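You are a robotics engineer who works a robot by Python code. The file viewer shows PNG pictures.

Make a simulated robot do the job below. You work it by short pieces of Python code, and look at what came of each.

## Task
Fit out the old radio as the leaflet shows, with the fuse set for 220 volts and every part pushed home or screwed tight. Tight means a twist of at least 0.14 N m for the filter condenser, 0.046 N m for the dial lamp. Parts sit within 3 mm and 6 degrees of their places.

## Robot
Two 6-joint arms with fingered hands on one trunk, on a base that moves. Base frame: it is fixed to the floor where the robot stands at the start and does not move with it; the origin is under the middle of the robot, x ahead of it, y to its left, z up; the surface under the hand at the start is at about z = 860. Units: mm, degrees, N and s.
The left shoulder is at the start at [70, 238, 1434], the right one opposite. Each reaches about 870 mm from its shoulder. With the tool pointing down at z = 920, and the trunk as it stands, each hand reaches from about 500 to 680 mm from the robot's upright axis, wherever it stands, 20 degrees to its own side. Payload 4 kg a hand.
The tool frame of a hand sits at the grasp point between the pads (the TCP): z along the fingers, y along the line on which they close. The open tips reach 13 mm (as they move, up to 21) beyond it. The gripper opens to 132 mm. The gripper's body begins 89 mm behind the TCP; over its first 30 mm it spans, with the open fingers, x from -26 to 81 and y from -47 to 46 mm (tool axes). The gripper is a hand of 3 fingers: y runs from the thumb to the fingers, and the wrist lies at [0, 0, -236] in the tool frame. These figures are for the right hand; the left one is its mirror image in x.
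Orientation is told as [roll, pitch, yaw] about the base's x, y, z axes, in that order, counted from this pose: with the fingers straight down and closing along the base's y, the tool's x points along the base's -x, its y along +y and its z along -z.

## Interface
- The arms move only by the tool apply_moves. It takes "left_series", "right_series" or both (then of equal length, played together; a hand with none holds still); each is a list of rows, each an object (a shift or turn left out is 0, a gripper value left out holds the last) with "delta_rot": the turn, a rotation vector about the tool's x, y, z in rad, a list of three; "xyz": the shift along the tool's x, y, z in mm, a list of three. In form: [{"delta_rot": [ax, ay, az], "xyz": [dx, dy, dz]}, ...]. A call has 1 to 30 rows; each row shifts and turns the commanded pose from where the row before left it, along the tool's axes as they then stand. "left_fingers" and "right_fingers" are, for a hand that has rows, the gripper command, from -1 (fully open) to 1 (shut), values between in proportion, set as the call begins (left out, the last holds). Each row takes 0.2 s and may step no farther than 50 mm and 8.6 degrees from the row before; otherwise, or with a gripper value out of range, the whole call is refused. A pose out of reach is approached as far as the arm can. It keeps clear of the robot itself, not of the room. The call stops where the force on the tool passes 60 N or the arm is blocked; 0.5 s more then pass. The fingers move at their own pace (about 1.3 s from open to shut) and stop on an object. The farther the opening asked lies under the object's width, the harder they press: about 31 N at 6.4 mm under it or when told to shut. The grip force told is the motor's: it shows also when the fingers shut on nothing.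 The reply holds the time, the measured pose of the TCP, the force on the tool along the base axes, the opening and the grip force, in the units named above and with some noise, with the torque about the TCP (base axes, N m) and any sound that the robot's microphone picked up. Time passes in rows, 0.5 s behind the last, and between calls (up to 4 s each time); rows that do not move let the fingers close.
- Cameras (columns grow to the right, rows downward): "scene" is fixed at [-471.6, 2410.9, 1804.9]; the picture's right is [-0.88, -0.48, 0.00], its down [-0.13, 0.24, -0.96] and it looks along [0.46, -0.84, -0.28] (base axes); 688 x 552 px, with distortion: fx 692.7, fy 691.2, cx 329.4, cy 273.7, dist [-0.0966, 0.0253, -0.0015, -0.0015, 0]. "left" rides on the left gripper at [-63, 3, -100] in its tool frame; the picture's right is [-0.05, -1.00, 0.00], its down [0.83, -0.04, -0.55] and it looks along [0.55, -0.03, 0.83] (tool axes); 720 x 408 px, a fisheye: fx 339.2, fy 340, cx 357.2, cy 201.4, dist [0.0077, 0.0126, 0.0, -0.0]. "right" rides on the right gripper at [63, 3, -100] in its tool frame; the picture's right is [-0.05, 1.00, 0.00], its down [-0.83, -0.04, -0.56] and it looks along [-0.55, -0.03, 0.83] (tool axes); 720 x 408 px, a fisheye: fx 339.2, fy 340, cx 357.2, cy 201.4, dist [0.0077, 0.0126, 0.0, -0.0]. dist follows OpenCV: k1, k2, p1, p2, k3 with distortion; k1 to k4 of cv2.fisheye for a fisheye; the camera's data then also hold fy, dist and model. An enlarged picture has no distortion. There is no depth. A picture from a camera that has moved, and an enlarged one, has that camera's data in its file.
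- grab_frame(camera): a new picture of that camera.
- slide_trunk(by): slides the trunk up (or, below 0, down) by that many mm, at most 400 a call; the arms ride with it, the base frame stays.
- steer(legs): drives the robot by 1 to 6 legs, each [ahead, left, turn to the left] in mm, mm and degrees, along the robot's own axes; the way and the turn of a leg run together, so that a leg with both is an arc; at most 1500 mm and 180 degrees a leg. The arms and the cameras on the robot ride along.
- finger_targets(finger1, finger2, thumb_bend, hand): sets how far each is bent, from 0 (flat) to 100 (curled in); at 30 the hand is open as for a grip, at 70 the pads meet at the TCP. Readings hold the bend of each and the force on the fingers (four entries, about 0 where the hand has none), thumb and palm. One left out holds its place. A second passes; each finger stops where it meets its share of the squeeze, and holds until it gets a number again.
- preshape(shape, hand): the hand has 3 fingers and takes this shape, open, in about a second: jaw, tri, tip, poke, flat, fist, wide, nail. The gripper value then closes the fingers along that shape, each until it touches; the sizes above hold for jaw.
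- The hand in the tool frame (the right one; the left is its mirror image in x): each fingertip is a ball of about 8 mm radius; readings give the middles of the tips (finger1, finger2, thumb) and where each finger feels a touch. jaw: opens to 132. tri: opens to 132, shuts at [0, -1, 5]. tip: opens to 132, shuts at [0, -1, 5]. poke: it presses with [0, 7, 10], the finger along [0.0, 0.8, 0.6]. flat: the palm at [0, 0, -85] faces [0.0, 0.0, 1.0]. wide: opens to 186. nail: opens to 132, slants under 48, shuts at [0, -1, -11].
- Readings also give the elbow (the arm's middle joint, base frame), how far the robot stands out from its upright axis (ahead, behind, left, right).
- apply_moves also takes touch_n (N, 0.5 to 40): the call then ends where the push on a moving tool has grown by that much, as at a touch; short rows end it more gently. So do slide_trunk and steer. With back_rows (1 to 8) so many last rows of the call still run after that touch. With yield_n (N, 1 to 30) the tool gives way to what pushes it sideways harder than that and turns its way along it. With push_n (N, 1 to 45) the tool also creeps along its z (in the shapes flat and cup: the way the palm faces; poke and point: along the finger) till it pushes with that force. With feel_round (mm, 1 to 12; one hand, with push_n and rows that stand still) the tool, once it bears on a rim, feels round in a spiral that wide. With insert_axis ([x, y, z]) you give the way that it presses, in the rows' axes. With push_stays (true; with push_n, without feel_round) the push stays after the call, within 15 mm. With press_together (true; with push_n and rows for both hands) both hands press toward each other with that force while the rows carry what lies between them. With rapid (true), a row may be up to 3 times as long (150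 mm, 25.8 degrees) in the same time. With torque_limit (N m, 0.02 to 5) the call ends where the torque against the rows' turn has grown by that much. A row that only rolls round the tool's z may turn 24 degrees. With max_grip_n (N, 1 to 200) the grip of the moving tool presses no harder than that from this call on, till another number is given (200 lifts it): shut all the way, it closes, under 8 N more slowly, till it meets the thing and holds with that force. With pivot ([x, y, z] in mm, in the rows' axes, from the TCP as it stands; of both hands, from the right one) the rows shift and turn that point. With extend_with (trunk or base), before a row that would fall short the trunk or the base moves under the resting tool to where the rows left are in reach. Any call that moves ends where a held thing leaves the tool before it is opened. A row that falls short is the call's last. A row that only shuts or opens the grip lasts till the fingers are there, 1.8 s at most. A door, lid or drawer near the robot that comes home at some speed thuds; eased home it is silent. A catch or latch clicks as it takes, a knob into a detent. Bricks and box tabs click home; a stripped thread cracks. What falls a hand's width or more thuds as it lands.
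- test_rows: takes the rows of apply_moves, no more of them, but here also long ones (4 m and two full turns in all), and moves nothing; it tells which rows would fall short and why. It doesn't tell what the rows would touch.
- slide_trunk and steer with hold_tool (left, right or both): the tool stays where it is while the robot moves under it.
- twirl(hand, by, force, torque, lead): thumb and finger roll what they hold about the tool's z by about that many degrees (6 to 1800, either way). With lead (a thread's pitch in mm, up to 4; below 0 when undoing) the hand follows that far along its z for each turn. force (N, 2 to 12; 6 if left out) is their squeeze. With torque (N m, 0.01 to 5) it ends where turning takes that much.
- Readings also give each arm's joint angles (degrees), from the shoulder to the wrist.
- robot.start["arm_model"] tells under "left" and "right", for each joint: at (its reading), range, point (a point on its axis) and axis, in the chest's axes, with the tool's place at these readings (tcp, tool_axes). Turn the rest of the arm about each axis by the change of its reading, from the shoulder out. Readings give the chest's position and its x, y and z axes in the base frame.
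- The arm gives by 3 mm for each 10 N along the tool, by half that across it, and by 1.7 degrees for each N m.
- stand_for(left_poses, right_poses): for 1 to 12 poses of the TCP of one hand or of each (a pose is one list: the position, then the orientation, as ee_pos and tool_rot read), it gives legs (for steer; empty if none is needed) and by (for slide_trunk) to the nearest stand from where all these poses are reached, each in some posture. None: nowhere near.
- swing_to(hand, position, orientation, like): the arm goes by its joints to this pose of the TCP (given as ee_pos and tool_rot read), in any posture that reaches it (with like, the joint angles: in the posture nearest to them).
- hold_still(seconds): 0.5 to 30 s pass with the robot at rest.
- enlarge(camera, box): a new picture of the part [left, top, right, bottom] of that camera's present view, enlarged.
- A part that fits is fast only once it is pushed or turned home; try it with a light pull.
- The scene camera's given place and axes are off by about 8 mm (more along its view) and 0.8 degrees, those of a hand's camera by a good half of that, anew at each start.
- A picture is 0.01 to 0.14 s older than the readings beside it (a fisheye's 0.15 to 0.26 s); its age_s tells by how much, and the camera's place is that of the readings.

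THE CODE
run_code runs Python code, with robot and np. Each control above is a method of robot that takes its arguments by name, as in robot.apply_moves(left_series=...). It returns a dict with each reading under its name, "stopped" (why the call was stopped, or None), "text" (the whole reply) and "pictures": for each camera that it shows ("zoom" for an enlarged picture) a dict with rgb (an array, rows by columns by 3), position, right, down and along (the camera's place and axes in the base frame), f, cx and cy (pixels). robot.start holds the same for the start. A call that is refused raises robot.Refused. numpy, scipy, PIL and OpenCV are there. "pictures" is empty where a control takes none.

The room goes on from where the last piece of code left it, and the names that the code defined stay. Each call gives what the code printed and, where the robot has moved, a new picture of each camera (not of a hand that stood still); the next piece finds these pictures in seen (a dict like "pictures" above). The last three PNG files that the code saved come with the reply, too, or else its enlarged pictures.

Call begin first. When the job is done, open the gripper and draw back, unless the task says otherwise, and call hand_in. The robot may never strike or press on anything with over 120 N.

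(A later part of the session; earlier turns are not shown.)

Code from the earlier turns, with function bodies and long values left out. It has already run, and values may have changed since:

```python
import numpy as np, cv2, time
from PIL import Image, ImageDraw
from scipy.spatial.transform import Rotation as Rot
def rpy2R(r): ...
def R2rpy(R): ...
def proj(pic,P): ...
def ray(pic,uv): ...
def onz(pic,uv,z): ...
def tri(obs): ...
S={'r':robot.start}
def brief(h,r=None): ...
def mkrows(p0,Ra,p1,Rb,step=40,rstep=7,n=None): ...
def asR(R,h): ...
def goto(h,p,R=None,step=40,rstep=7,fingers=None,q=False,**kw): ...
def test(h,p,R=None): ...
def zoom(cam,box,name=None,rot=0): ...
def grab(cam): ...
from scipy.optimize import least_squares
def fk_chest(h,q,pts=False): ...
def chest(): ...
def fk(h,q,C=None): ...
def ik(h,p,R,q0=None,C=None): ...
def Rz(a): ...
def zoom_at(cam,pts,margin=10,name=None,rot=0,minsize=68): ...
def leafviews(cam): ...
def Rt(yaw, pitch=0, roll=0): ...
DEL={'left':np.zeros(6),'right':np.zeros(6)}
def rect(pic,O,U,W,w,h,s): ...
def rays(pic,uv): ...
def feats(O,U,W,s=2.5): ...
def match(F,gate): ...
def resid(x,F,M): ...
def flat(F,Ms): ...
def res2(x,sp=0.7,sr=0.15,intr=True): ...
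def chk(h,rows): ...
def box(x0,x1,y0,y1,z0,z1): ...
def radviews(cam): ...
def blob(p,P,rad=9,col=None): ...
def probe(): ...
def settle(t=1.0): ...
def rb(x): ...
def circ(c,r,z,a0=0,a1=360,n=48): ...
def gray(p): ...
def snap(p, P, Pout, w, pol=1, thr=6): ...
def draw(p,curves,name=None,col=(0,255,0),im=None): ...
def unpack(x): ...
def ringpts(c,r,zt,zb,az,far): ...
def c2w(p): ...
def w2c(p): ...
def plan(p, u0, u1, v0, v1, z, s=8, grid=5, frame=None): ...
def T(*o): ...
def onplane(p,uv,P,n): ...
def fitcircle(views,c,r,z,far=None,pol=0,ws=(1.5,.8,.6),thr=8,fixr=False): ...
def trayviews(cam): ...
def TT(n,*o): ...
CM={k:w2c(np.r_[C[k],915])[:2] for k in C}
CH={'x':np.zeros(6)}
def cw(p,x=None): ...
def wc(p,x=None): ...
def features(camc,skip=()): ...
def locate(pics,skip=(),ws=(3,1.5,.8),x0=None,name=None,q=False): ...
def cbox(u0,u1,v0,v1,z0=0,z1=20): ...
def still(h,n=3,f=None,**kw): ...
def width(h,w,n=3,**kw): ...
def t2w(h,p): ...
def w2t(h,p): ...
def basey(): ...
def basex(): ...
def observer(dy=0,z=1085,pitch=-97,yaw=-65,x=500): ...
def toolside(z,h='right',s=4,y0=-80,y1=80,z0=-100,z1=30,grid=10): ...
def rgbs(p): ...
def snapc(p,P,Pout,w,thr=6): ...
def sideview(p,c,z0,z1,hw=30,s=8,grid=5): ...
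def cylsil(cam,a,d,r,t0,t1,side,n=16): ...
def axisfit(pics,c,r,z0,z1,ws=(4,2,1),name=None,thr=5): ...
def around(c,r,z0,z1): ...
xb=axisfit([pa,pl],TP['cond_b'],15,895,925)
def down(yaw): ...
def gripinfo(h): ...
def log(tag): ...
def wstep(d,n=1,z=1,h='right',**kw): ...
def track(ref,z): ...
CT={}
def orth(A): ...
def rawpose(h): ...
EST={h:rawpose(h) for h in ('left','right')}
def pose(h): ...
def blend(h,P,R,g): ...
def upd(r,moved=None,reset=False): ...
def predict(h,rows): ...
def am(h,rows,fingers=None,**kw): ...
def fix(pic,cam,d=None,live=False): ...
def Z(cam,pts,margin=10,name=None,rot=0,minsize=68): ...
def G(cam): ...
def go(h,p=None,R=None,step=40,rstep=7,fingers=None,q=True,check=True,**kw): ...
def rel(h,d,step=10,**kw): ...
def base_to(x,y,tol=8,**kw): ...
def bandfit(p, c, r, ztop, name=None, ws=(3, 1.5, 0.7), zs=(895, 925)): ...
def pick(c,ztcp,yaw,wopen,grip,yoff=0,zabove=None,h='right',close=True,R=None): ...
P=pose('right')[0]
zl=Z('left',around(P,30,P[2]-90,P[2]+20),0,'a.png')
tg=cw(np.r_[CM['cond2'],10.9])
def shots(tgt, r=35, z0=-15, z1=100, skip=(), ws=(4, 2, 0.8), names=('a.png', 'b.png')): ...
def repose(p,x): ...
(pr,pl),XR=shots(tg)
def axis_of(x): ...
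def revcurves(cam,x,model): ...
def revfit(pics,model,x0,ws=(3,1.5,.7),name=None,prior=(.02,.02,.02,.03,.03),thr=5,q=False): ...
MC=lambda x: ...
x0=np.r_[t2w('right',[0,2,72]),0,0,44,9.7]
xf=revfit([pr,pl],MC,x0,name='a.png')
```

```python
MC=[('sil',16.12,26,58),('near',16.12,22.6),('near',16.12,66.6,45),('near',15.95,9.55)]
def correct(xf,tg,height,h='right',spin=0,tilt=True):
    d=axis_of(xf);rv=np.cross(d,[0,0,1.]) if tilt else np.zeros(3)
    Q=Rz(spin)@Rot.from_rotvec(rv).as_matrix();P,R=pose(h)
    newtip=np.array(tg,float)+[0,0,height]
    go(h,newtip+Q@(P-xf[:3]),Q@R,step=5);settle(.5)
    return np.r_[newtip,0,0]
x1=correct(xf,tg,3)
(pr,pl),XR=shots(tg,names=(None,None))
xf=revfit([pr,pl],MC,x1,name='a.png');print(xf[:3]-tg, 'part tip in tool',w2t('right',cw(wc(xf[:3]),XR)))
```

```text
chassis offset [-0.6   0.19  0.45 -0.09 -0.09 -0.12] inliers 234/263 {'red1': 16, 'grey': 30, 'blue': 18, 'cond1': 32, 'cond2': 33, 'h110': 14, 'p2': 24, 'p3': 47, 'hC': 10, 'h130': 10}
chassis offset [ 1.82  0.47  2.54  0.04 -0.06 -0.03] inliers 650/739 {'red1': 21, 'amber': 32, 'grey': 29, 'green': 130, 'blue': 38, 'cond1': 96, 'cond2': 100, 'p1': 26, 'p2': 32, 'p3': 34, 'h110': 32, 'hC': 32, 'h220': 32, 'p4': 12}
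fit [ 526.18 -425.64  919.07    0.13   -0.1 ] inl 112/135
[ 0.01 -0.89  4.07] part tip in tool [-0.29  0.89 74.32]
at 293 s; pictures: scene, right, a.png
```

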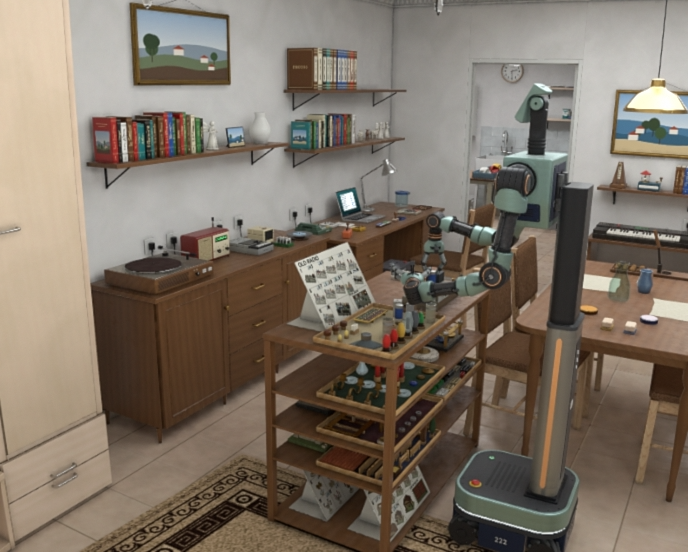

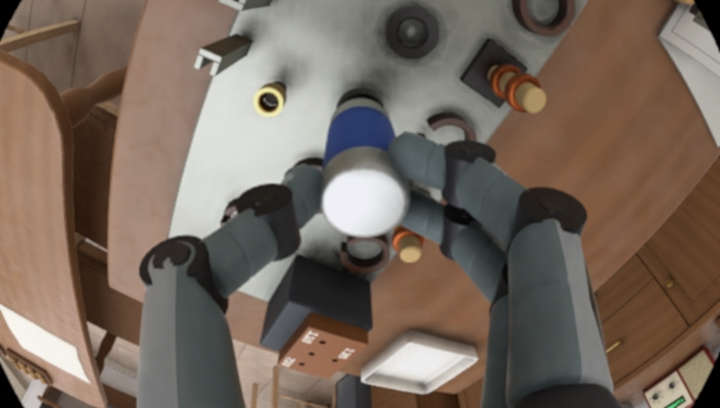

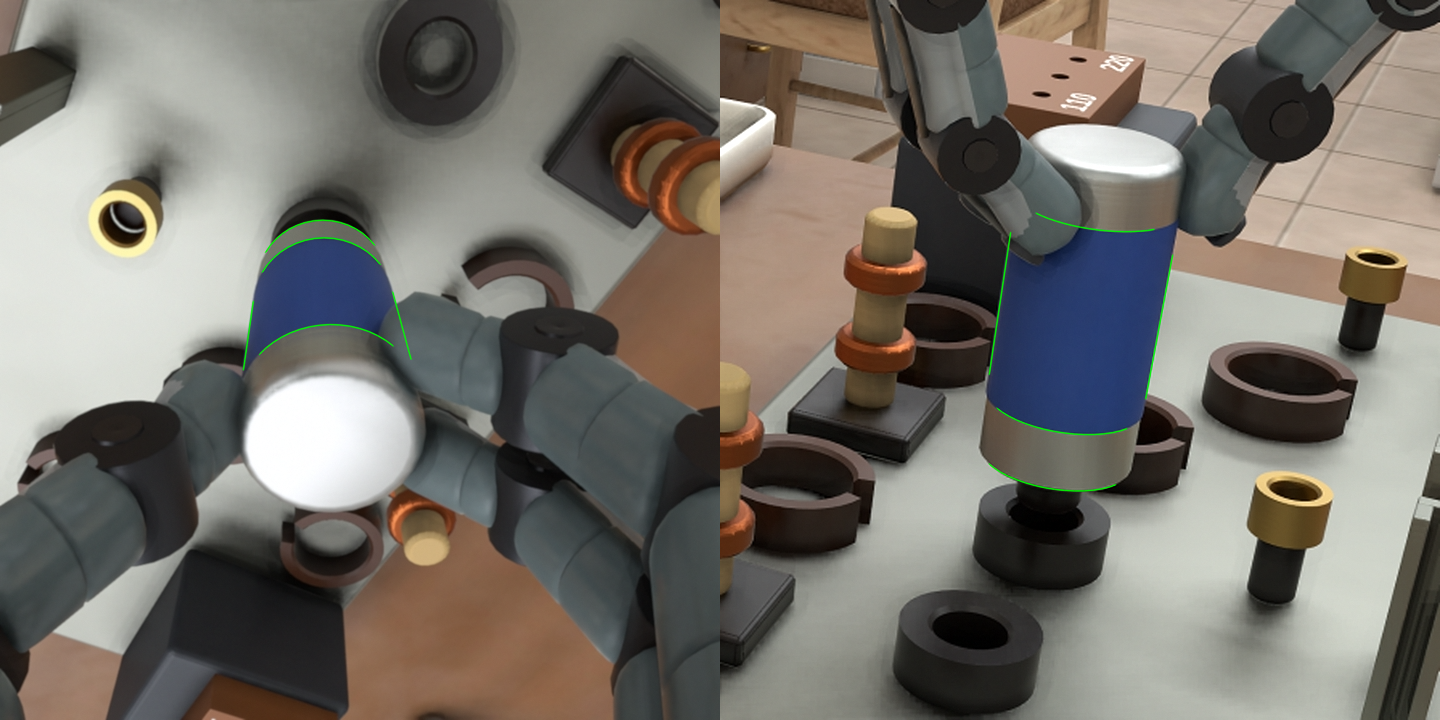

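```python
def meanF(h='right',t=1.0):
    r=settle(t);return np.array(r[h+'_mean force'])
def lower(dz,touch=3,step=1.0,h='right',d=(0,0,-1)):
    P,R=pose(h);n=int(np.ceil(dz/step));rows=[{'xyz':[float(v) for v in R.T@np.array(d,float)*dz/n]}]*n
    for i in range(0,n,30):
        r=am(h,rows[i:i+30],touch_n=touch)
        if r['stopped']: break
    print('moved',pose(h)[0]-P,'F',r[h+'_force'],'stop',r['stopped']);brief(h);return r
rel('right',[0,.7,0]);
r=lower(13,3);print(meanF())
def relook(x0,model,names=(None,None),name='a.png',skip=(),**kw):
    global XR,pr,pl
    (pr,pl),XR=shots(tg,skip=skip,names=names,**kw)
    xf=revfit([pr,pl],model,x0,name=name);print('tip-target',xf[:3]-tg,'tilt',xf[3:5],'tip in tool',w2t('right',cw(wc(xf[:3]),XR)));return xf
xf=relook(np.r_[t2w('right',[0,1,74.3]),0,0],MC)
```

```text
moved [ 0.09 -0.09 -5.85] F [-1.8, 0.7, -1.3] stop stopped in row 8 (right hand): the force on the tool changed by as much as was asked; the commanded pose now lies on the row's line, as far along as the tool got
right pos [523.6, -424.2, 987.9] rot [0.4, -0.9, -60.0] F [-1.8, 0.7, -1.3] M [0.01, 0.02, -0.05] w 22.9 g 20.6 stop: stopped in row 8 (right hand): the force on the tool changed by as much as was asked; the commanded pose now lies on the row's line, as far along as the tool got
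   >> right joints allow a turn about the tool's z of: [200.0, -140.0] | stopped in row 8 (right hand): the force on the tool changed by as much as was asked; the commanded pose now lies on the row's line, as far along as the tool got
[-2.54  1.42 -0.95]
chassis offset [-0.57 -0.26  1.02 -0.09 -0.08 -0.11] inliers 193/232 {'red1': 27, 'blue': 16, 'cond1': 28, 'cond2': 8, 'h110': 14, 'p2': 24, 'p3': 46, 'hC': 9, 'h130': 11}
chassis offset [ 1.78  0.24  1.86  0.04 -0.08 -0.03] inliers 557/627 {'red1': 12, 'amber': 24, 'green': 124, 'blue': 38, 'cond1': 98, 'cond2': 44, 'p1': 23, 'p2': 33, 'p3': 34, 'h110': 32, 'hC': 32, 'h220': 32, 'h130': 22}
fit [ 526.14 -424.9   912.48   -0.      0.1 ] inl 121/133
tip-target [-0.04 -0.14 -2.52] tilt [-0.   0.1] tip in tool [-0.65  0.74 74.46]
at 297 s; pictures: scene, right, a.png
```

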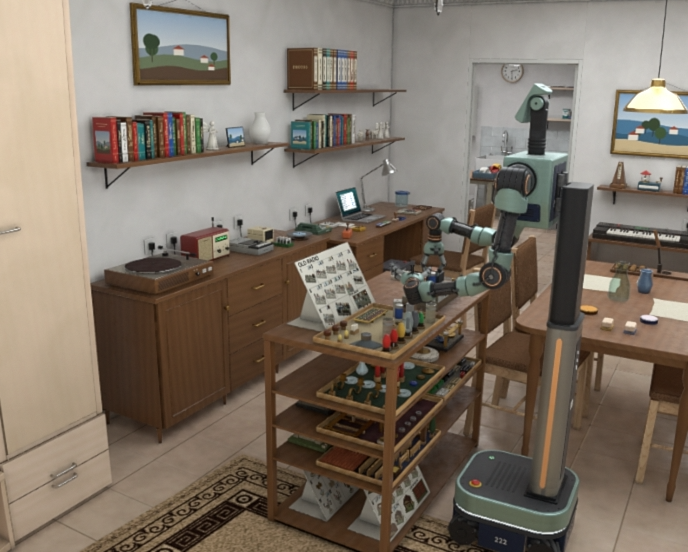

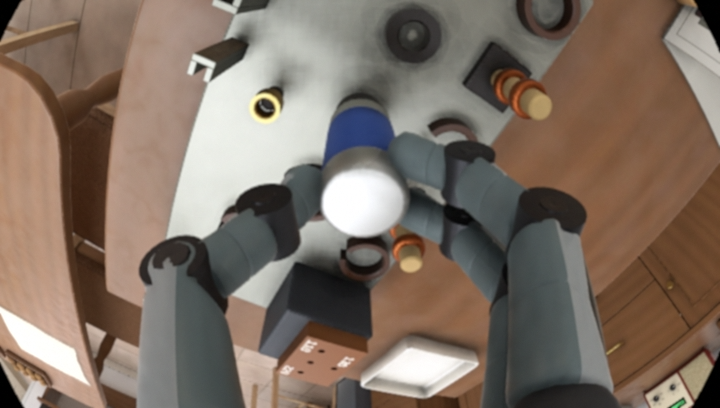

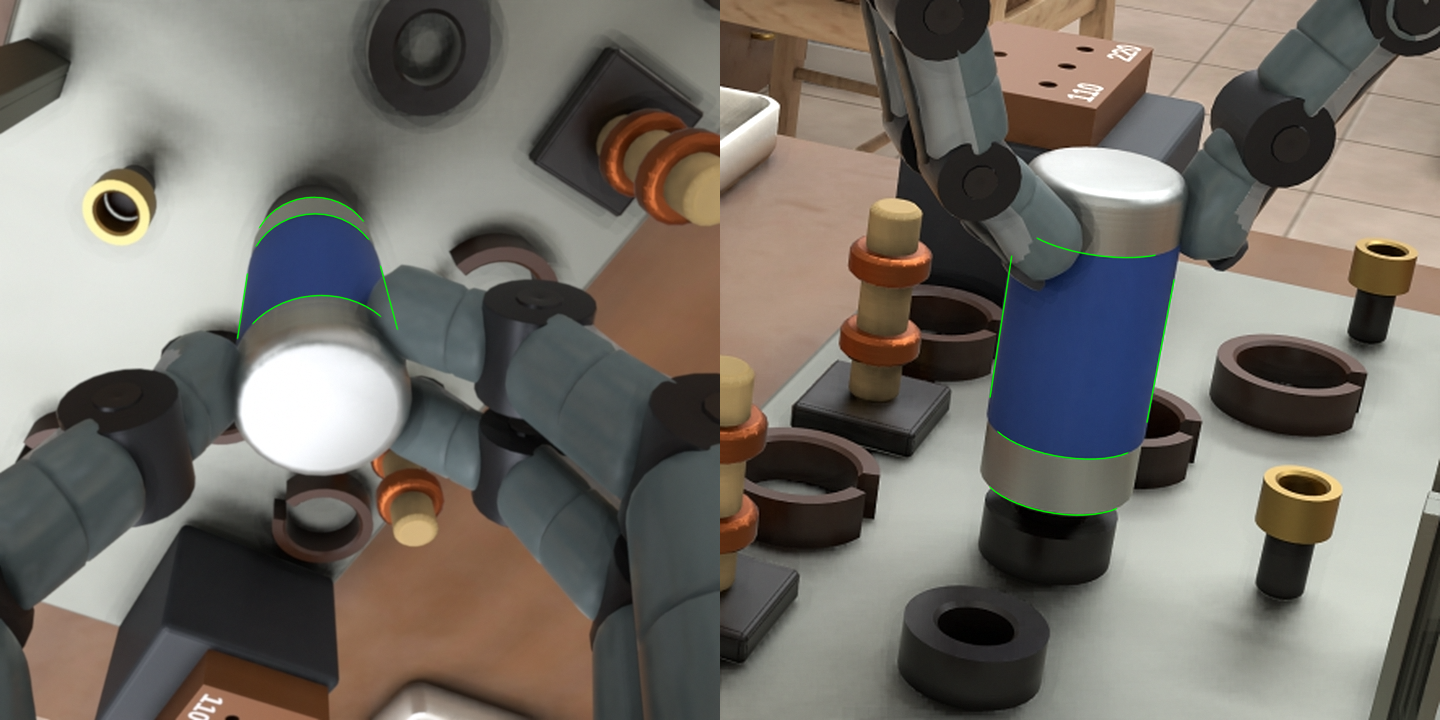

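```python
rel('right',[-.4,.2,0]);print(meanF())
r=still('right',6,push_n=3);brief('right');print(r['right_mean force'] if 'right_mean force' in r else '')
xf=relook(xf,MC,name=None)
def turn(deg,step=8,h='right',**kw):
    n=int(np.ceil(abs(deg)/step));return am(h,[{'delta_rot':[0,0,float(np.radians(deg/n))]}]*n,**kw)
r=turn(90,push_n=3,torque_limit=0.15);brief('right')
xf=relook(xf,MC)
```

```text
[-0.38  0.02 -1.47]
right pos [523.6, -424.3, 986.5] rot [0.4, -1.0, -60.0] F [-1.9, 0.1, 1.2] M [0.03, 0.01, 0.02] w 22.9 g 19.8 stop: None
   >> right joints allow a turn about the tool's z of: [200.0, -140.0]
[-1.24, 0.09, 2.14]
chassis offset [-1.3  -0.45 -0.28 -0.05 -0.08 -0.11] inliers 176/210 {'red1': 25, 'blue': 15, 'cond1': 24, 'cond2': 9, 'h110': 14, 'p2': 24, 'p3': 47, 'hC': 8, 'h130': 10}
chassis offset [ 1.5   0.38  1.53  0.06 -0.07 -0.08] inliers 577/651 {'red1': 12, 'amber': 30, 'grey': 7, 'green': 121, 'blue': 38, 'cond1': 98, 'cond2': 44, 'p1': 25, 'p2': 37, 'p3': 34, 'h110': 32, 'hC': 32, 'h220': 32, 'h130': 29}
fit [ 526.42 -424.77  912.59    0.42    0.02] inl 117/136
tip-target [ 0.24 -0.01 -2.41] tilt [0.42 0.02] tip in tool [-0.24  0.38 74.23]
right pos [526.3, -423.1, 987.5] rot [0.9, 0.9, -150.3] F [3.0, 1.8, 2.8] M [-0.01, 0.04, 0.04] w 22.9 g 20.2 stop: None
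   >> right joints allow a turn about the tool's z of: [110.0, -230.0]
chassis offset [-1.11  0.07  1.05  0.19 -0.23 -2.04] inliers 333/359 {'red1': 17, 'red2': 64, 'blue': 21, 'cond1': 81, 'cond2': 32, 'p3': 33, 'amber': 29, 'h110': 13, 'hC': 14, 'h220': 13, 'h130': 16}
chassis offset [ 0.9   0.18  1.84  0.05 -0.12 -0.13] inliers 470/549 {'red1': 22, 'amber': 25, 'green': 116, 'blue': 48, 'cond1': 101, 'cond2': 46, 'p1': 26, 'p2': 40, 'p3': 34, 'grey': 7}
fit [ 526.1  -424.86  912.06    0.15    0.1 ] inl 113/133
tip-target [-0.07 -0.11 -2.94] tilt [0.15 0.1 ] tip in tool [-2.43  0.23 74.27]
at 303 s; pictures: scene, right, a.png
```

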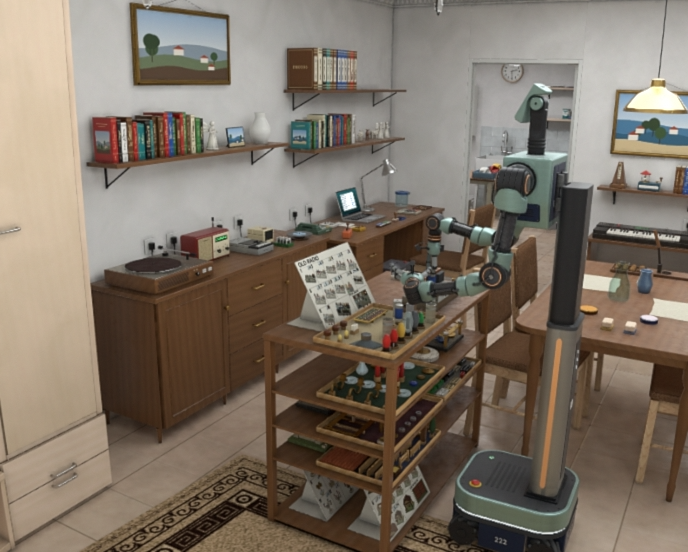

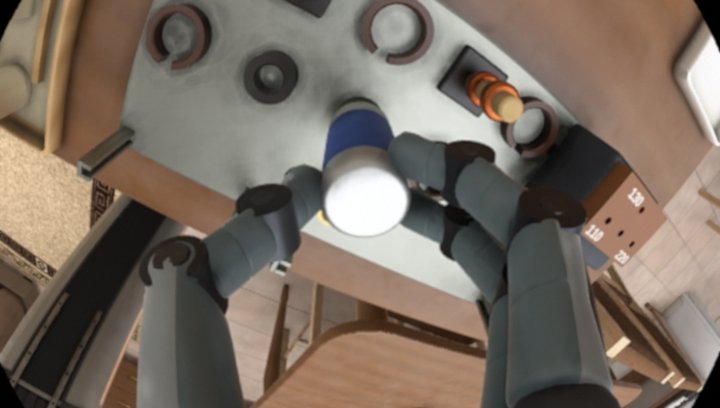

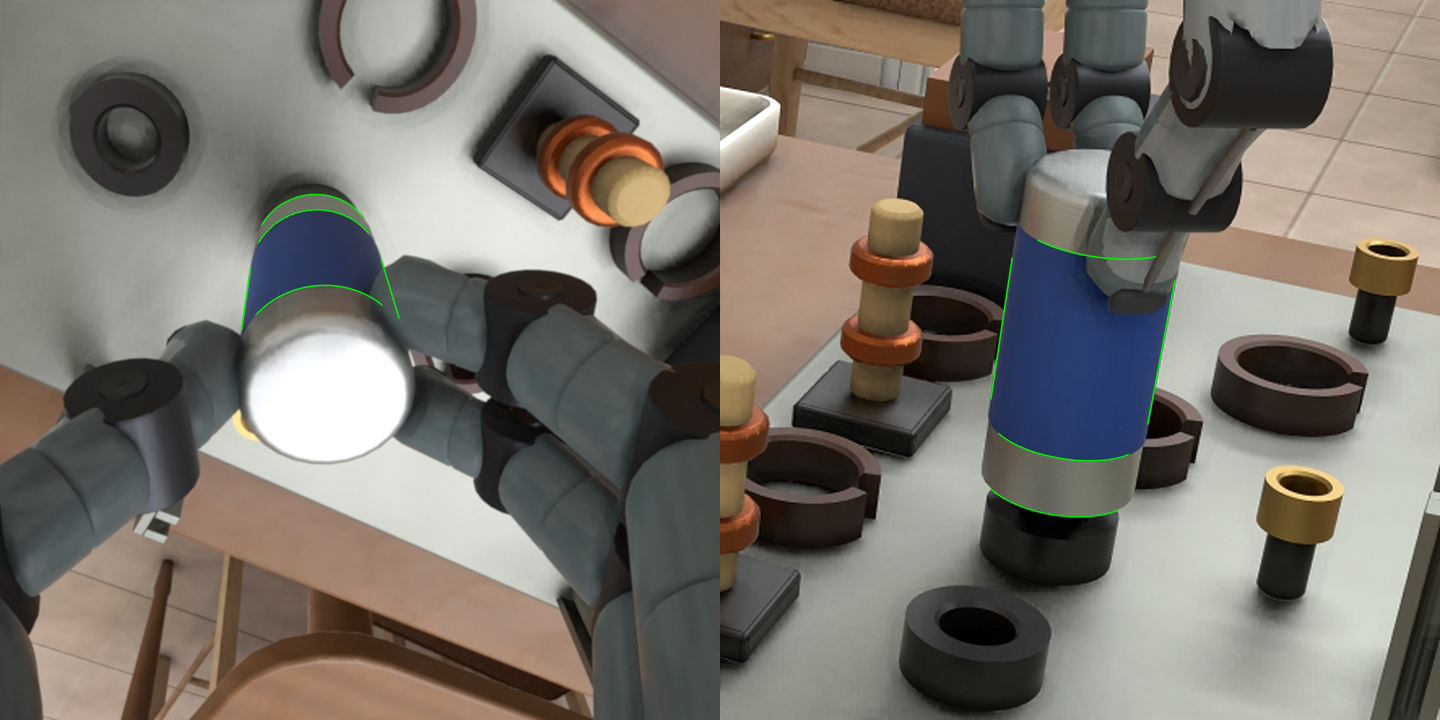

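```python
width('right',48);print(meanF())
go('right',[tg[0],tg[1],995],down(-150));
def camT(z,x):
    q=repose(z,x);return q['position'],np.array([q['right'],q['down'],q['along']]).T
HE=[]
turn(90);
for k in range(6):
    if k: turn(-60)
    settle(1)
    wide=[Z('right',cbox(-140,25,-150,25),0),Z('right',cbox(-140,25,-300,-125),0)];wide=[w for w in wide if w is not None]
    x=locate(wide,('cond2',),(4,2,.8));HE.append(camT(wide[0],x)+pose('right'))
brief('right')
# point and direction of the wrist axis in the camera frame
Rs=np.array([h[1] for h in HE]);ps=np.array([h[0] for h in HE])
Rm=Rs.mean(0);u,sv,vt=np.linalg.svd(Rm);dc=vt[0]*np.sign(vt[0][2]);dw=Rm@dc;print('axis dir cam',dc,'world',dw/np.linalg.norm(dw))
A=np.concatenate([Rs[i]-Rm for i in range(6)]+[dc[None]]);b=np.concatenate([ps.mean(0)-ps[i] for i in range(6)]+[[100]])
pc=np.linalg.lstsq(A,b,rcond=None)[0];print('axis point cam',pc,'res',(A@pc-b).std(),'world',(ps+Rs@pc).round(2))
A0=CT['right'][1];d=DEL['right'];cpos=CT['right'][0]+A0@d[:3];B=A0@Rot.from_rotvec(np.radians(d[3:])).as_matrix()
print('in tool by present calibration: point',cpos+B@pc,'dir(deg)',np.degrees(B@dc)[:2])
```

```text
[-0.04 -0.1   0.04]
chassis offset [-0.13 -0.56 -0.12  0.12 -0.25 -0.02] inliers 309/346 {'red2': 66, 'grey': 70, 'green': 35, 'blue': 30, 'cond1': 40, 'p2': 38, 'amber': 27}
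chassis offset [-0.19 -0.38  0.15 -0.1  -0.09  0.07] inliers 212/253 {'red1': 18, 'grey': 39, 'blue': 23, 'cond1': 44, 'amber': 19, 'green': 11, 'lamp2': 7, 'h110': 16, 'hC': 16, 'h130': 12}
chassis offset [-0.6   0.02 -0.22 -0.08 -0.05  0.07] inliers 278/332 {'red1': 17, 'red2': 42, 'grey': 40, 'green': 55, 'blue': 16, 'cond1': 47, 'lamp2': 30, 'p2': 19, 'p4': 12}
chassis offset [-0.44  0.21 -0.25  0.04 -0.03  0.1 ] inliers 234/270 {'red1': 25, 'red2': 21, 'grey': 45, 'blue': 19, 'cond1': 23, 'h110': 17, 'p2': 24, 'p3': 41, 'hC': 9, 'h130': 10}
chassis offset [-1.23  0.26  0.28  0.    0.15  0.11] inliers 264/292 {'red2': 10, 'blue': 31, 'cond1': 32, 'p2': 24, 'p3': 24, 'amber': 10, 'grey': 35, 'green': 38, 'lamp2': 15, 'h110': 12, 'hC': 10, 'h220': 12, 'h130': 11}
chassis offset [-0.7   0.47  1.04  0.1  -0.06  0.19] inliers 327/349 {'red1': 43, 'red2': 30, 'grey': 64, 'blue': 34, 'cond1': 26, 'p2': 22, 'p3': 24, 'amber': 30, 'green': 38, 'h110': 16}
right pos [523.4, -424.3, 993.1] rot [-0.1, 0.2, 60.2] F [0.1, 0.1, 0.8] M [-0.02, -0.01, -0.02] w 47.9 g 0.1 stop: None
axis dir cam [-0.   -0.55  0.83] world [-0.   -0.01 -1.  ]
axis point cam [  0.96  -2.93 117.88] res 0.2871100551230904 world [[ 525.12 -426.07  991.86]
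 [ 524.65 -425.87  991.18]
 [ 524.92 -425.81  991.3 ]
 [ 524.02 -426.    991.35]
 [ 525.13 -425.62  991.35]
 [ 524.42 -425.36  991.37]]
in tool by present calibration: point [ 0.24 -0.1   0.54] dir(deg) [0.03 0.05]
at 326 s; pictures: scene, right, 1031_zoom.png, 1035_zoom.png, 1037_zoom.png
```

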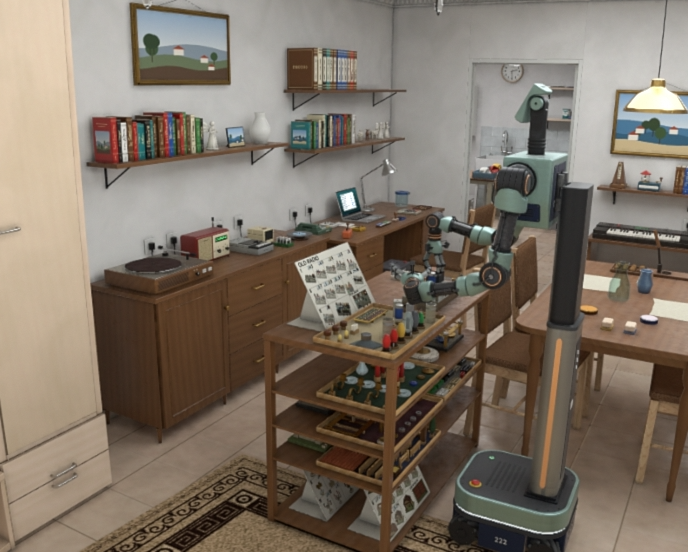

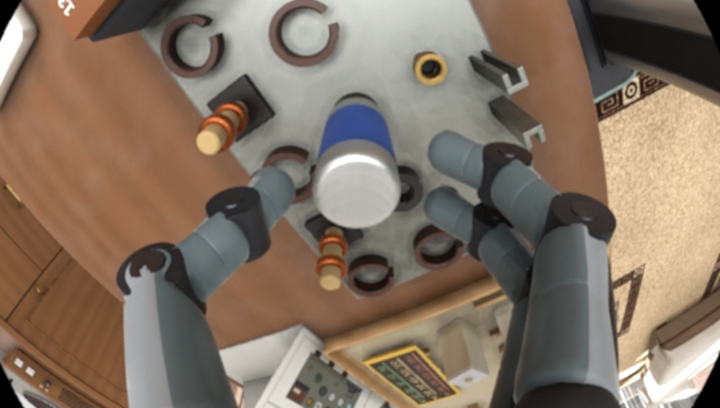

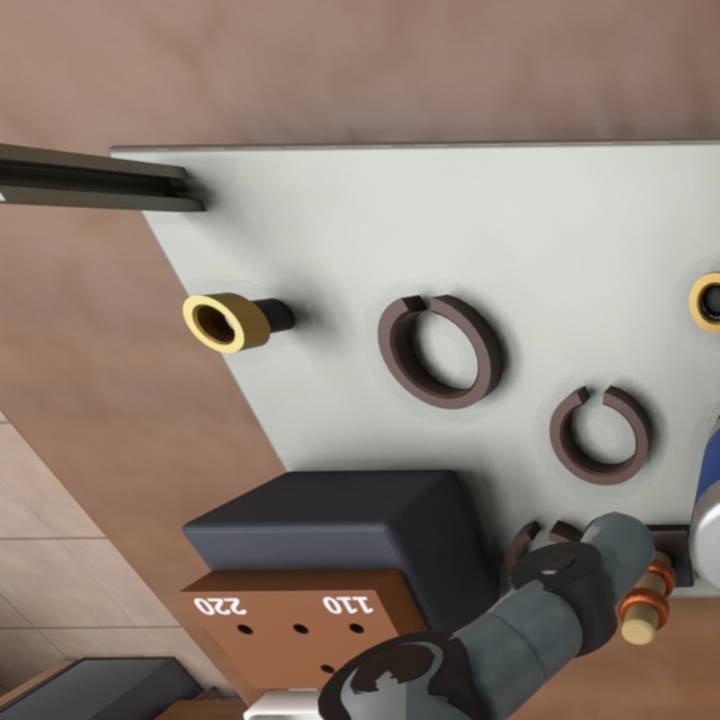

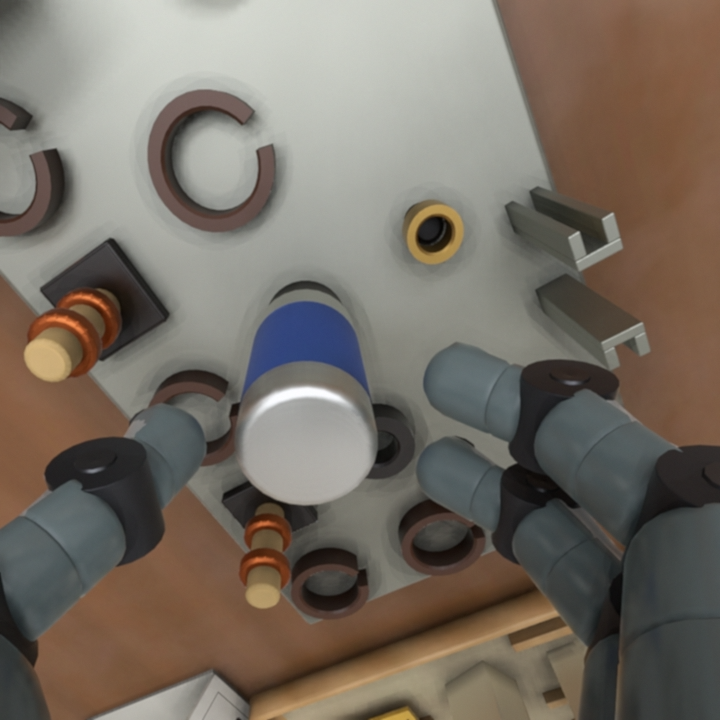

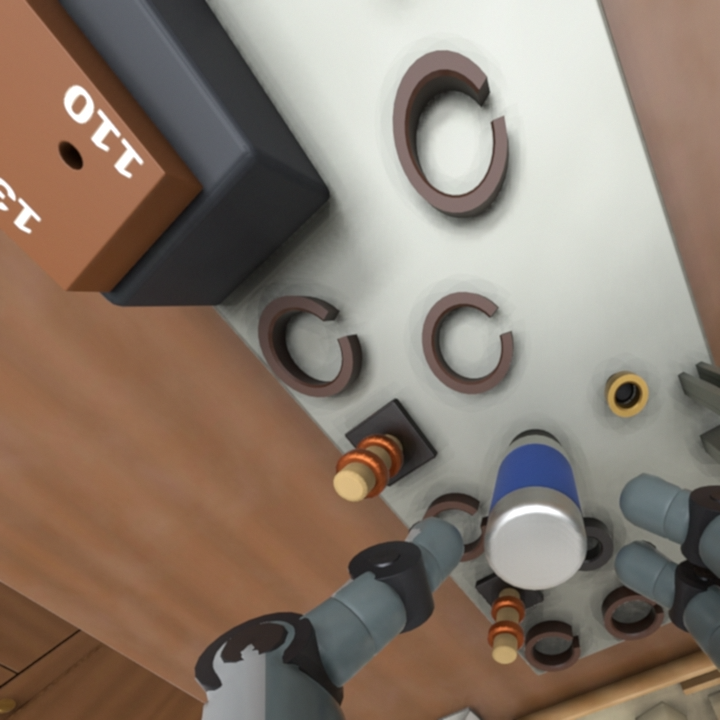

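```python
DEL['right'][:3]+=-CT['right'][1].T@np.array([.2,-.1,0])
SKIP=set()
def sync(h='right',q=True,ws=(4,2,.8),name=None,t=.6):
    settle(t)
    wide=[Z(h,cbox(-140,25,-150,25),0),Z(h,cbox(-140,25,-300,-125),0)];wide=[w for w in wide if w is not None]
    x=locate(wide,SKIP,ws,q=q,name=name)
    if np.abs(x[:3]-CH['x'][:3]).max()>5 or np.abs(x[3:]-CH['x'][3:]).max()>1: raise RuntimeError('sync far off %s'%x)
    P,R=pose(h);o=cw(wc(P,x));Rn=np.array([cw(wc(P+R[:,i],x))-o for i in range(3)]).T
    EST[h]=(o,orth(Rn));return x
def meanM(n=10,h='right'):
    M=[];F=[]
    for i in range(n):
        r=settle(.5);M.append(r[h+'_moment']);F.append(r[h+'_mean force'])
    return np.mean(M,0),np.mean(F,0)
def leftfit(x0,model,name=None,r=35,z0=-15,z1=100):
    wide=[Z('left',cbox(-140,25,-150,25),0),Z('left',cbox(-140,25,-300,-125),0)];z=Z('left',around(tg,r,tg[2]+z0,tg[2]+z1),0)
    x=locate(wide+[z],SKIP,(4,2,.8),q=True);p=repose(z,x)
    x0=np.array(x0,float);x0[:2]=tg[:2];x0[3:5]=0
    xf=revfit([p],model,x0,name=name,prior=(3,3,.02,3,3),q=True);return xf
SKIP={'cond2'}
sync();go('right',[tg[0],tg[1],986],down(72));sync();print(pose('right')[0]-tg,R2rpy(pose('right')[1]))
go('right',[tg[0],tg[1],986],down(72));
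M0,F0=meanM(6);print('free',M0,F0)
still('right',6,1.0,max_grip_n=14);gripinfo('right');print(meanM(4))
for k in range(4):
    r=turn(80,push_n=2,torque_limit=0.15);brief('right')
    if r['stopped']: break
print(meanM(4));xf=leftfit(xf+[0,0,-1.8,0,0],MC,'a.png');print(xf[:3]-tg)
```

```text
[ 0.11  0.6  71.62] [ 0.17  0.17 72.11]
free [ 0.   -0.01 -0.01] [ 0.01 -0.02  0.04]
w 23.8 g 14.0 ff [5.7, 6.0, 0.0, 0.0, 14.2, 0.0] tips [[11.7, 19.1, 4.8], [-12.0, 19.0, 5.2], [-0.4, -21.1, 4.1]]
(array([-0.03,  0.  ,  0.02]), array([ 2.29, -0.74, -0.1 ]))
right pos [525.5, -427.2, 984.7] rot [0.3, -0.1, -8.0] F [-1.6, -1.2, 1.5] M [-0.03, 0.01, 0.03] w 24.0 g 14.3 stop: None
   >> right joints allow a turn about the tool's z of: [250.0, -80.0]
right pos [523.9, -423.9, 984.9] rot [0.0, 0.2, -87.8] F [-2.0, 1.7, 2.2] M [0.0, 0.02, 0.03] w 24.0 g 13.8 stop: None
   >> right joints allow a turn about the tool's z of: [170.0, -160.0]
right pos [525.9, -424.5, 983.9] rot [-0.1, 0.3, -168.1] F [-0.5, 3.0, 1.3] M [-0.02, -0.03, 0.06] w 24.0 g 14.1 stop: None
   >> right joints allow a turn about the tool's z of: [90.0, -240.0]
right pos [526.8, -425.3, 983.0] rot [-0.4, -0.1, 111.8] F [1.0, 1.7, 2.0] M [0.03, 0.0, 0.01] w 24.5 g 14.1 stop: None
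   >> right joints allow a turn about the tool's z of: [10.0, -320.0]
(array([ 0.01, -0.01,  0.02]), array([2.12, 0.84, 1.81]))
[-0.11  0.   -4.5 ]
at 348 s; pictures: scene, right, a.png
```

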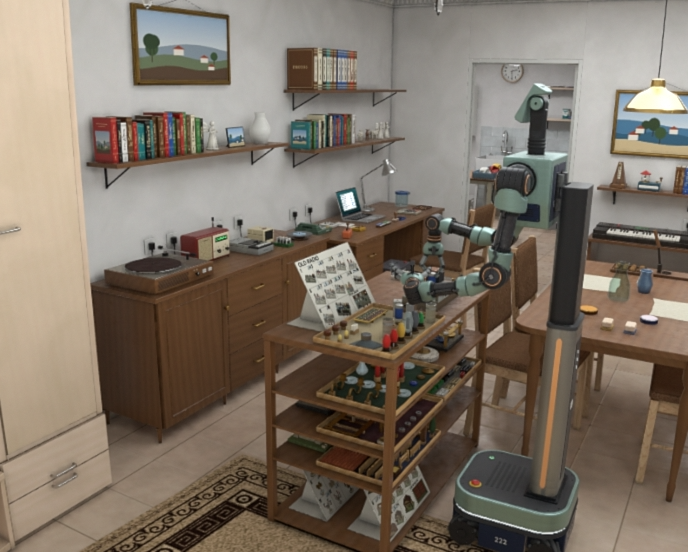

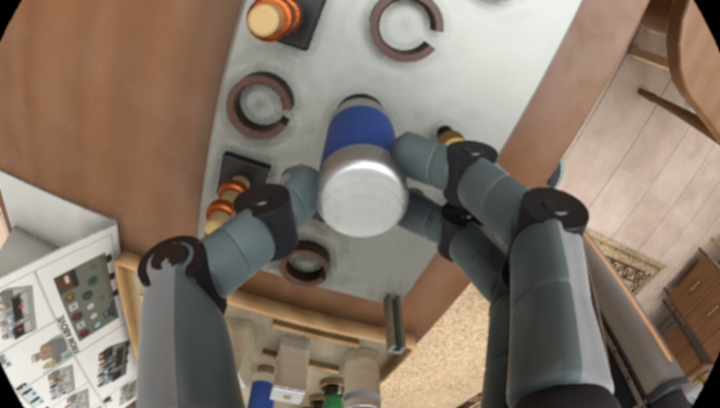

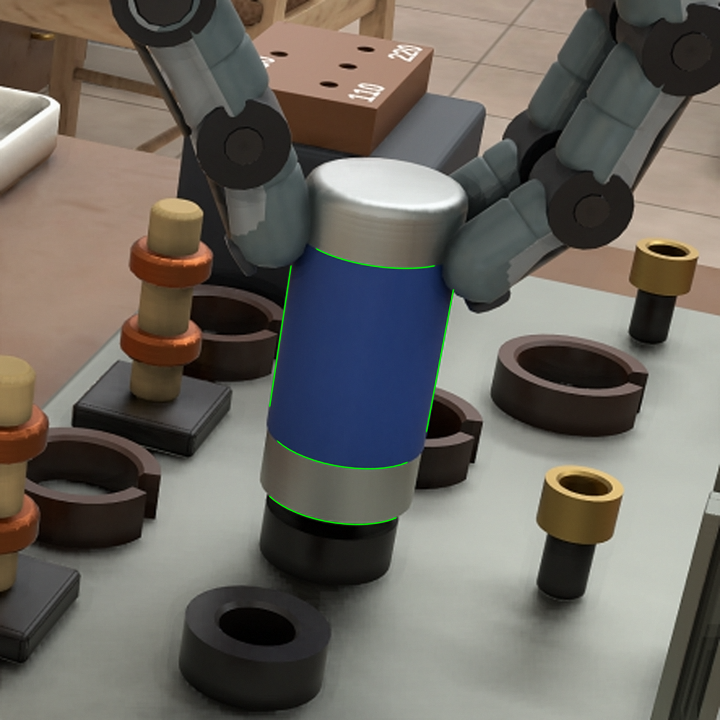

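```python
def turnp(deg,yoff=0,step=8,h='right',dz=0,**kw):
    n=int(np.ceil(abs(deg)/step));a=np.radians(deg/n);c=np.array([0,yoff,0.]);sh=c-Rot.from_rotvec([0,0,a]).as_matrix()@c+[0,0,dz/n]
    rows=[{'delta_rot':[0,0,float(a)],'xyz':[float(v) for v in sh]}]*n
    for i in range(0,n,30):
        r=am(h,rows[i:i+30],**kw)
        if r['stopped']: break
    return r
def yawof(h='right'):
    R=pose(h)[1];y=np.degrees(np.arctan2(-R[0,1],R[1,1]));return y-360 if y>90 else y
def regrip(ztcp,yaw,grip,wopen=46,yoff=.8,dosync=True):
    width('right',wopen,2)
    turnp(yawof()-yaw,yoff,step=20)
    R=down(yaw);p=np.r_[tg[:2],ztcp]-R@np.array([0,yoff,0])
    if dosync: sync()
    go('right',p,R)
    still('right',5,1.0,max_grip_n=grip)
for s_ in range(2):
    regrip(xf[2]+74,72,14);gripinfo('right')
    for k in range(4):
        r=turnp(80,.8,push_n=2,torque_limit=0.15);print(r['right_force'],r['right_moment'],r['stopped'])
        if r['stopped']: break
    print(meanM(4));xf=leftfit(xf+[0,0,-1.55,0,0],MC,'a.png');print(xf[:3]-tg)
    if r['stopped']: break
```

```text
w 24.5 g 14.1 ff [6.5, 5.3, 0.0, 0.0, 13.3, 0.0] tips [[11.7, 18.5, 5.4], [-12.7, 19.8, 5.1], [-0.8, -21.2, 4.4]]
[-1.0, -1.7, 1.1] [-0.03, 0.01, 0.01] None
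[-0.3, 1.1, 2.1] [0.0, 0.01, 0.03] None
[2.1, 2.2, 1.1] [0.03, -0.03, 0.04] None
[2.0, -0.7, 2.4] [0.03, -0.05, 0.01] None
(array([-0.01, -0.01,  0.02]), array([ 1.4 , -2.23,  1.99]))
[-0.01  0.   -6.3 ]
w 23.5 g 14.2 ff [5.1, 6.9, 0.0, 0.1, 12.7, 0.0] tips [[12.2, 20.4, 4.9], [-12.1, 18.9, 4.5], [0.1, -21.0, 3.9]]
[0.4, -1.7, 2.2] [-0.01, 0.0, 0.03] None
[-1.0, -1.2, 2.9] [0.01, 0.0, 0.05] None
[-2.7, 1.2, 2.6] [0.03, 0.03, 0.0] None
[-0.4, 1.4, 1.5] [0.03, 0.04, 0.06] None
(array([0.02, 0.01, 0.02]), array([1.17, 1.16, 1.64]))
[-0.01  0.   -8.06]
at 389 s; pictures: scene, right, a.png
```

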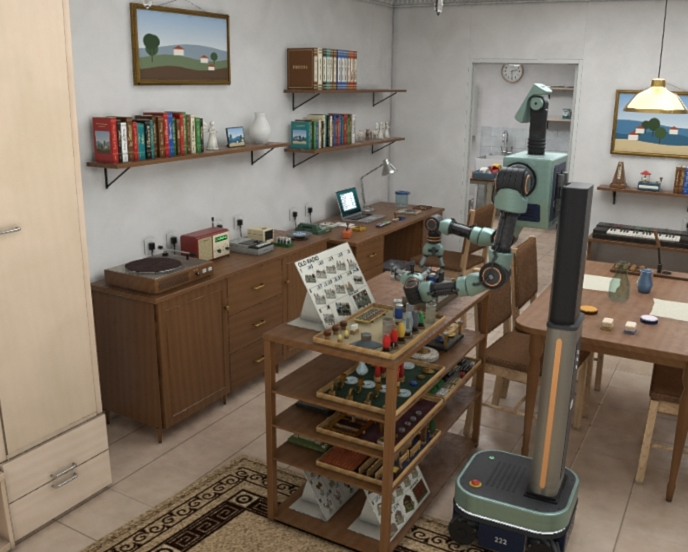

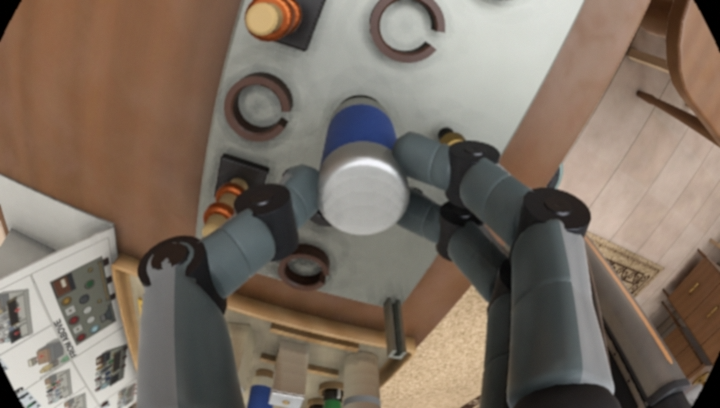

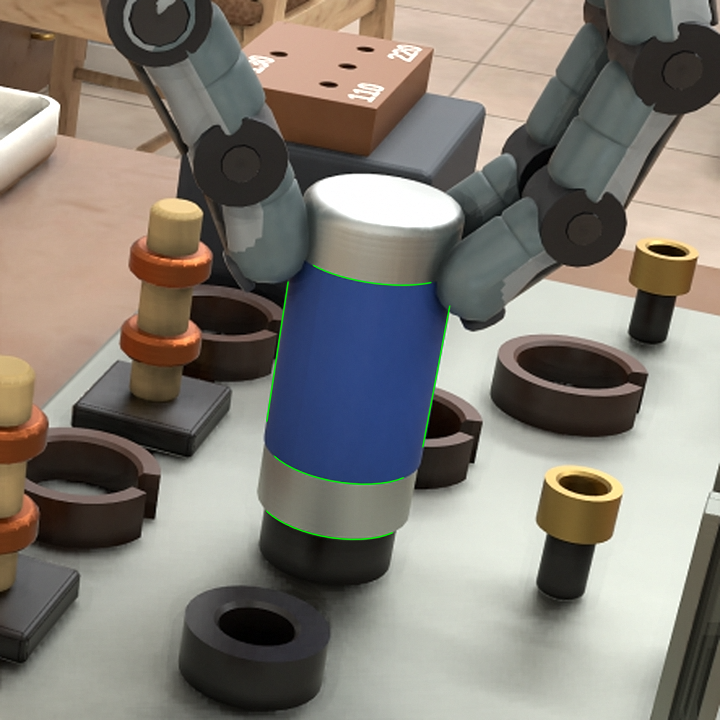

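```python
regrip(xf[2]+74,72,16);gripinfo('right');print(meanM(4))
for k in range(6):
    r=turnp(52,.8,step=4,push_n=2,torque_limit=0.08);print(yawof().round(1),r['right_force'],r['right_moment'],r['stopped'])
    if r['stopped']: break
print(meanM(8));xf=leftfit(xf+[0,0,-1.2,0,0],MC,'a.png');print(xf[:3]-tg)
```

```text
w 23.3 g 12.1 ff [4.4, 5.7, 0.0, 0.0, 11.1, 0.0] tips [[11.0, 19.0, 4.3], [-11.8, 18.6, 4.6], [0.3, -20.3, 3.7]]
(array([0.02, 0.  , 0.01]), array([ 0.78, -0.46,  0.  ]))
41.7 [3.4, 2.3, -0.5] [0.02, -0.04, -0.04] stopped in row 9 (right hand): the torque grew by the amount asked; the commanded pose is now the measured one
(array([ 0.01, -0.02, -0.03]), array([3.01, 1.31, 0.08]))
[ 0.   0.  -8.4]
at 405 s; pictures: scene, right, a.png
```

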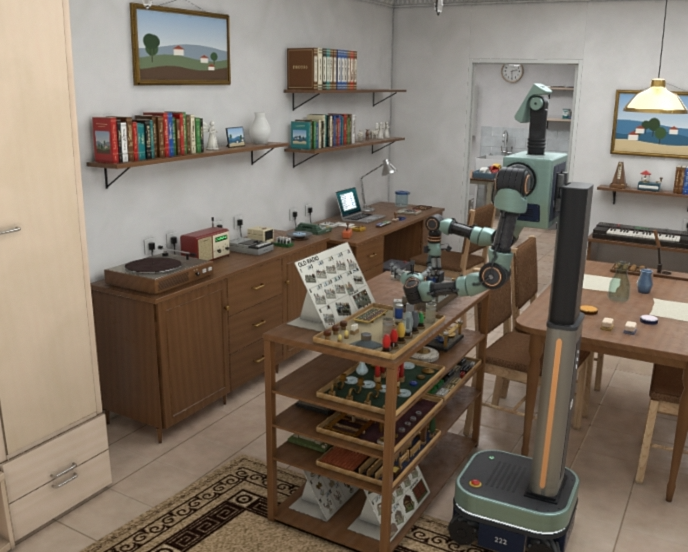

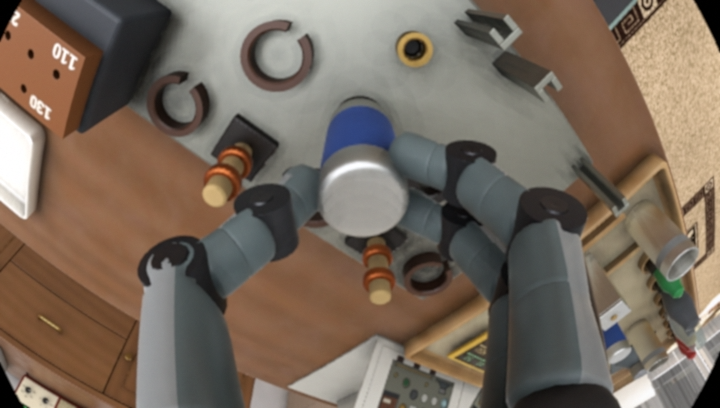

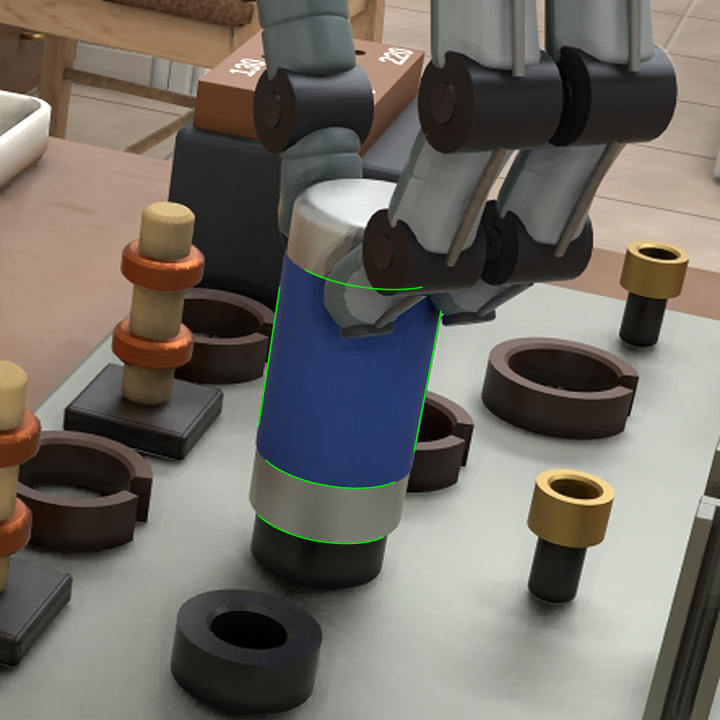

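```python
for k in range(10):
    r=turnp(3,.8,step=1.5);M,F=meanM(4);print(yawof().round(1),S['r']['right_joint angles'][6],M,F)
    if M[2]>0.12: break
```

```text
39.4 -130.6 [-0.   -0.01  0.13] [ 2.97  1.23 -0.01]
at 408 s; pictures: scene
```

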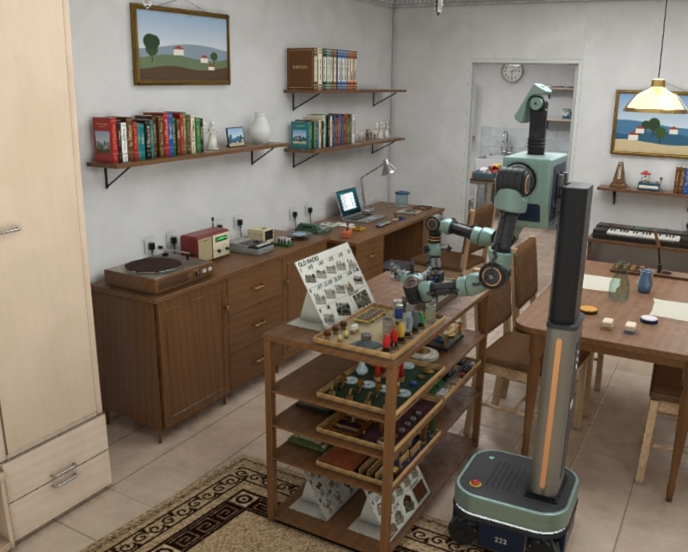

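```python
np.set_printoptions(precision=3)
for k in range(14):
    r=turnp(1.2,.8,step=1.5);M,F=meanM(6);print(yawof().round(1),S['r']['right_joint angles'][6],M,F,S['r']['right_gripper_force'])
    if M[2]>0.185: break
brief('right');gripinfo('right')
```

```text
37.9 -129.3 [ 0.017 -0.013  0.155] [ 3.03   1.315 -0.033] 16.1
36.9 -128.4 [ 0.003 -0.017  0.147] [ 3.162  1.232 -0.065] 16.0
35.6 -127.0 [ 0.012 -0.002  0.167] [ 0.578  0.157 -0.023] 15.9
34.6 -125.9 [0.015 0.017 0.19 ] [-1.208  0.063 -2.157] 15.7
right pos [525.5, -426.9, 980.8] rot [0.0, -0.4, 34.6] F [-1.4, -0.4, -2.1] M [0.0, 0.02, 0.19] w 23.5 g 15.7 stop: None
w 23.5 g 15.7 ff [8.7, 7.5, 0.1, 0.1, 14.3, 0.1] tips [[11.7, 17.7, 4.4], [-11.8, 18.6, 4.6], [0.3, -20.3, 3.7]]
at 423 s; pictures: scene, right
```

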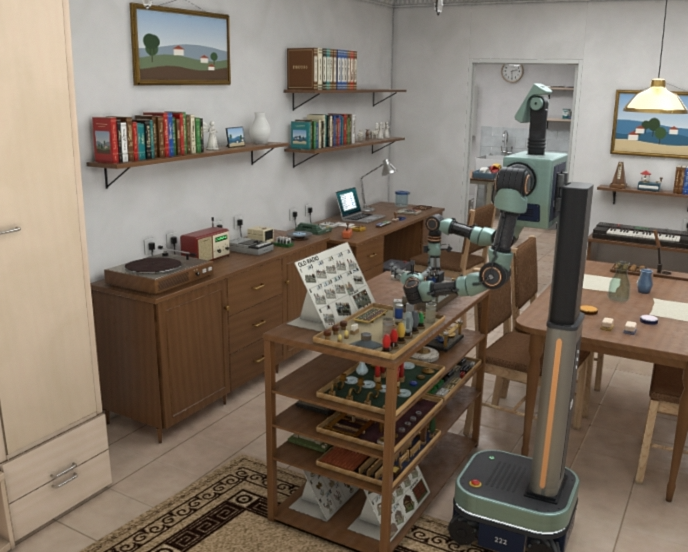

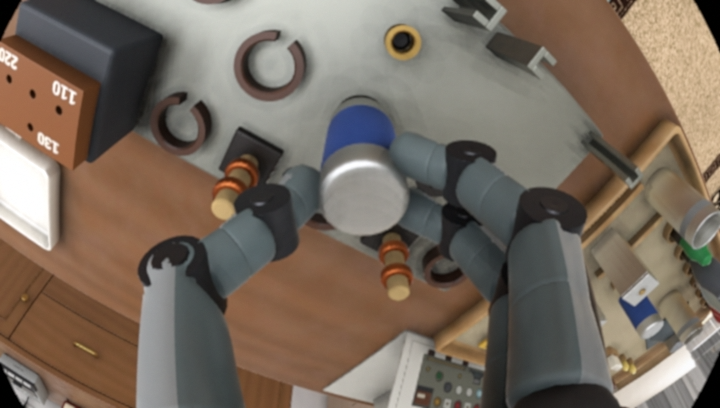

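```python
r=turnp(1.2,.8,step=1.5);M,F=meanM(8);print(yawof().round(1),M,F);brief('right')
width('right',46);print(meanM(6));xf=leftfit(xf,MC);print(xf[:3]-tg)
rel('right',[0,0,70]);go('right',[526,-420,1060],down(-60))
base_to(0,240)
go('right',[xb[0],xb[1],1010],down(-90));go('right',[xb[0]-1,xb[1],974],down(-90));settle()
def findrev(c,ztip,model,name='a.png',r=22,hgt=85,useleft=True,ws=(3,1.5,.7),zprior=.3):
    pts=around(c,r,ztip,ztip+hgt);pics=[Z('right',pts,5)]
    x=revfit(pics,model,np.r_[c[0],c[1],ztip,0,0],ws=ws,name=name,prior=(.02,.02,zprior,5,5));return x
xb2=findrev(xb,868.7,MC);print(w2t('right',xb2[:3]))
```

```text
33.2 [0.01  0.021 0.195] [-1.494 -0.12  -0.866]
right pos [526.0, -426.7, 981.3] rot [-0.1, -0.3, 33.2] F [-0.9, 0.3, -0.3] M [-0.04, 0.02, 0.24] w 23.4 g 15.8 stop: None
(array([ 0.003,  0.005, -0.007]), array([0.075, 0.058, 0.107]))
[-0.003  0.    -8.444]
base [-3.9, 240.1, 0.6]
fit [528.864 -50.368 870.158   0.008   0.309] inl 77/80
[ -1.386   0.848 103.385]
at 446 s; pictures: scene, right, left, a.png
```

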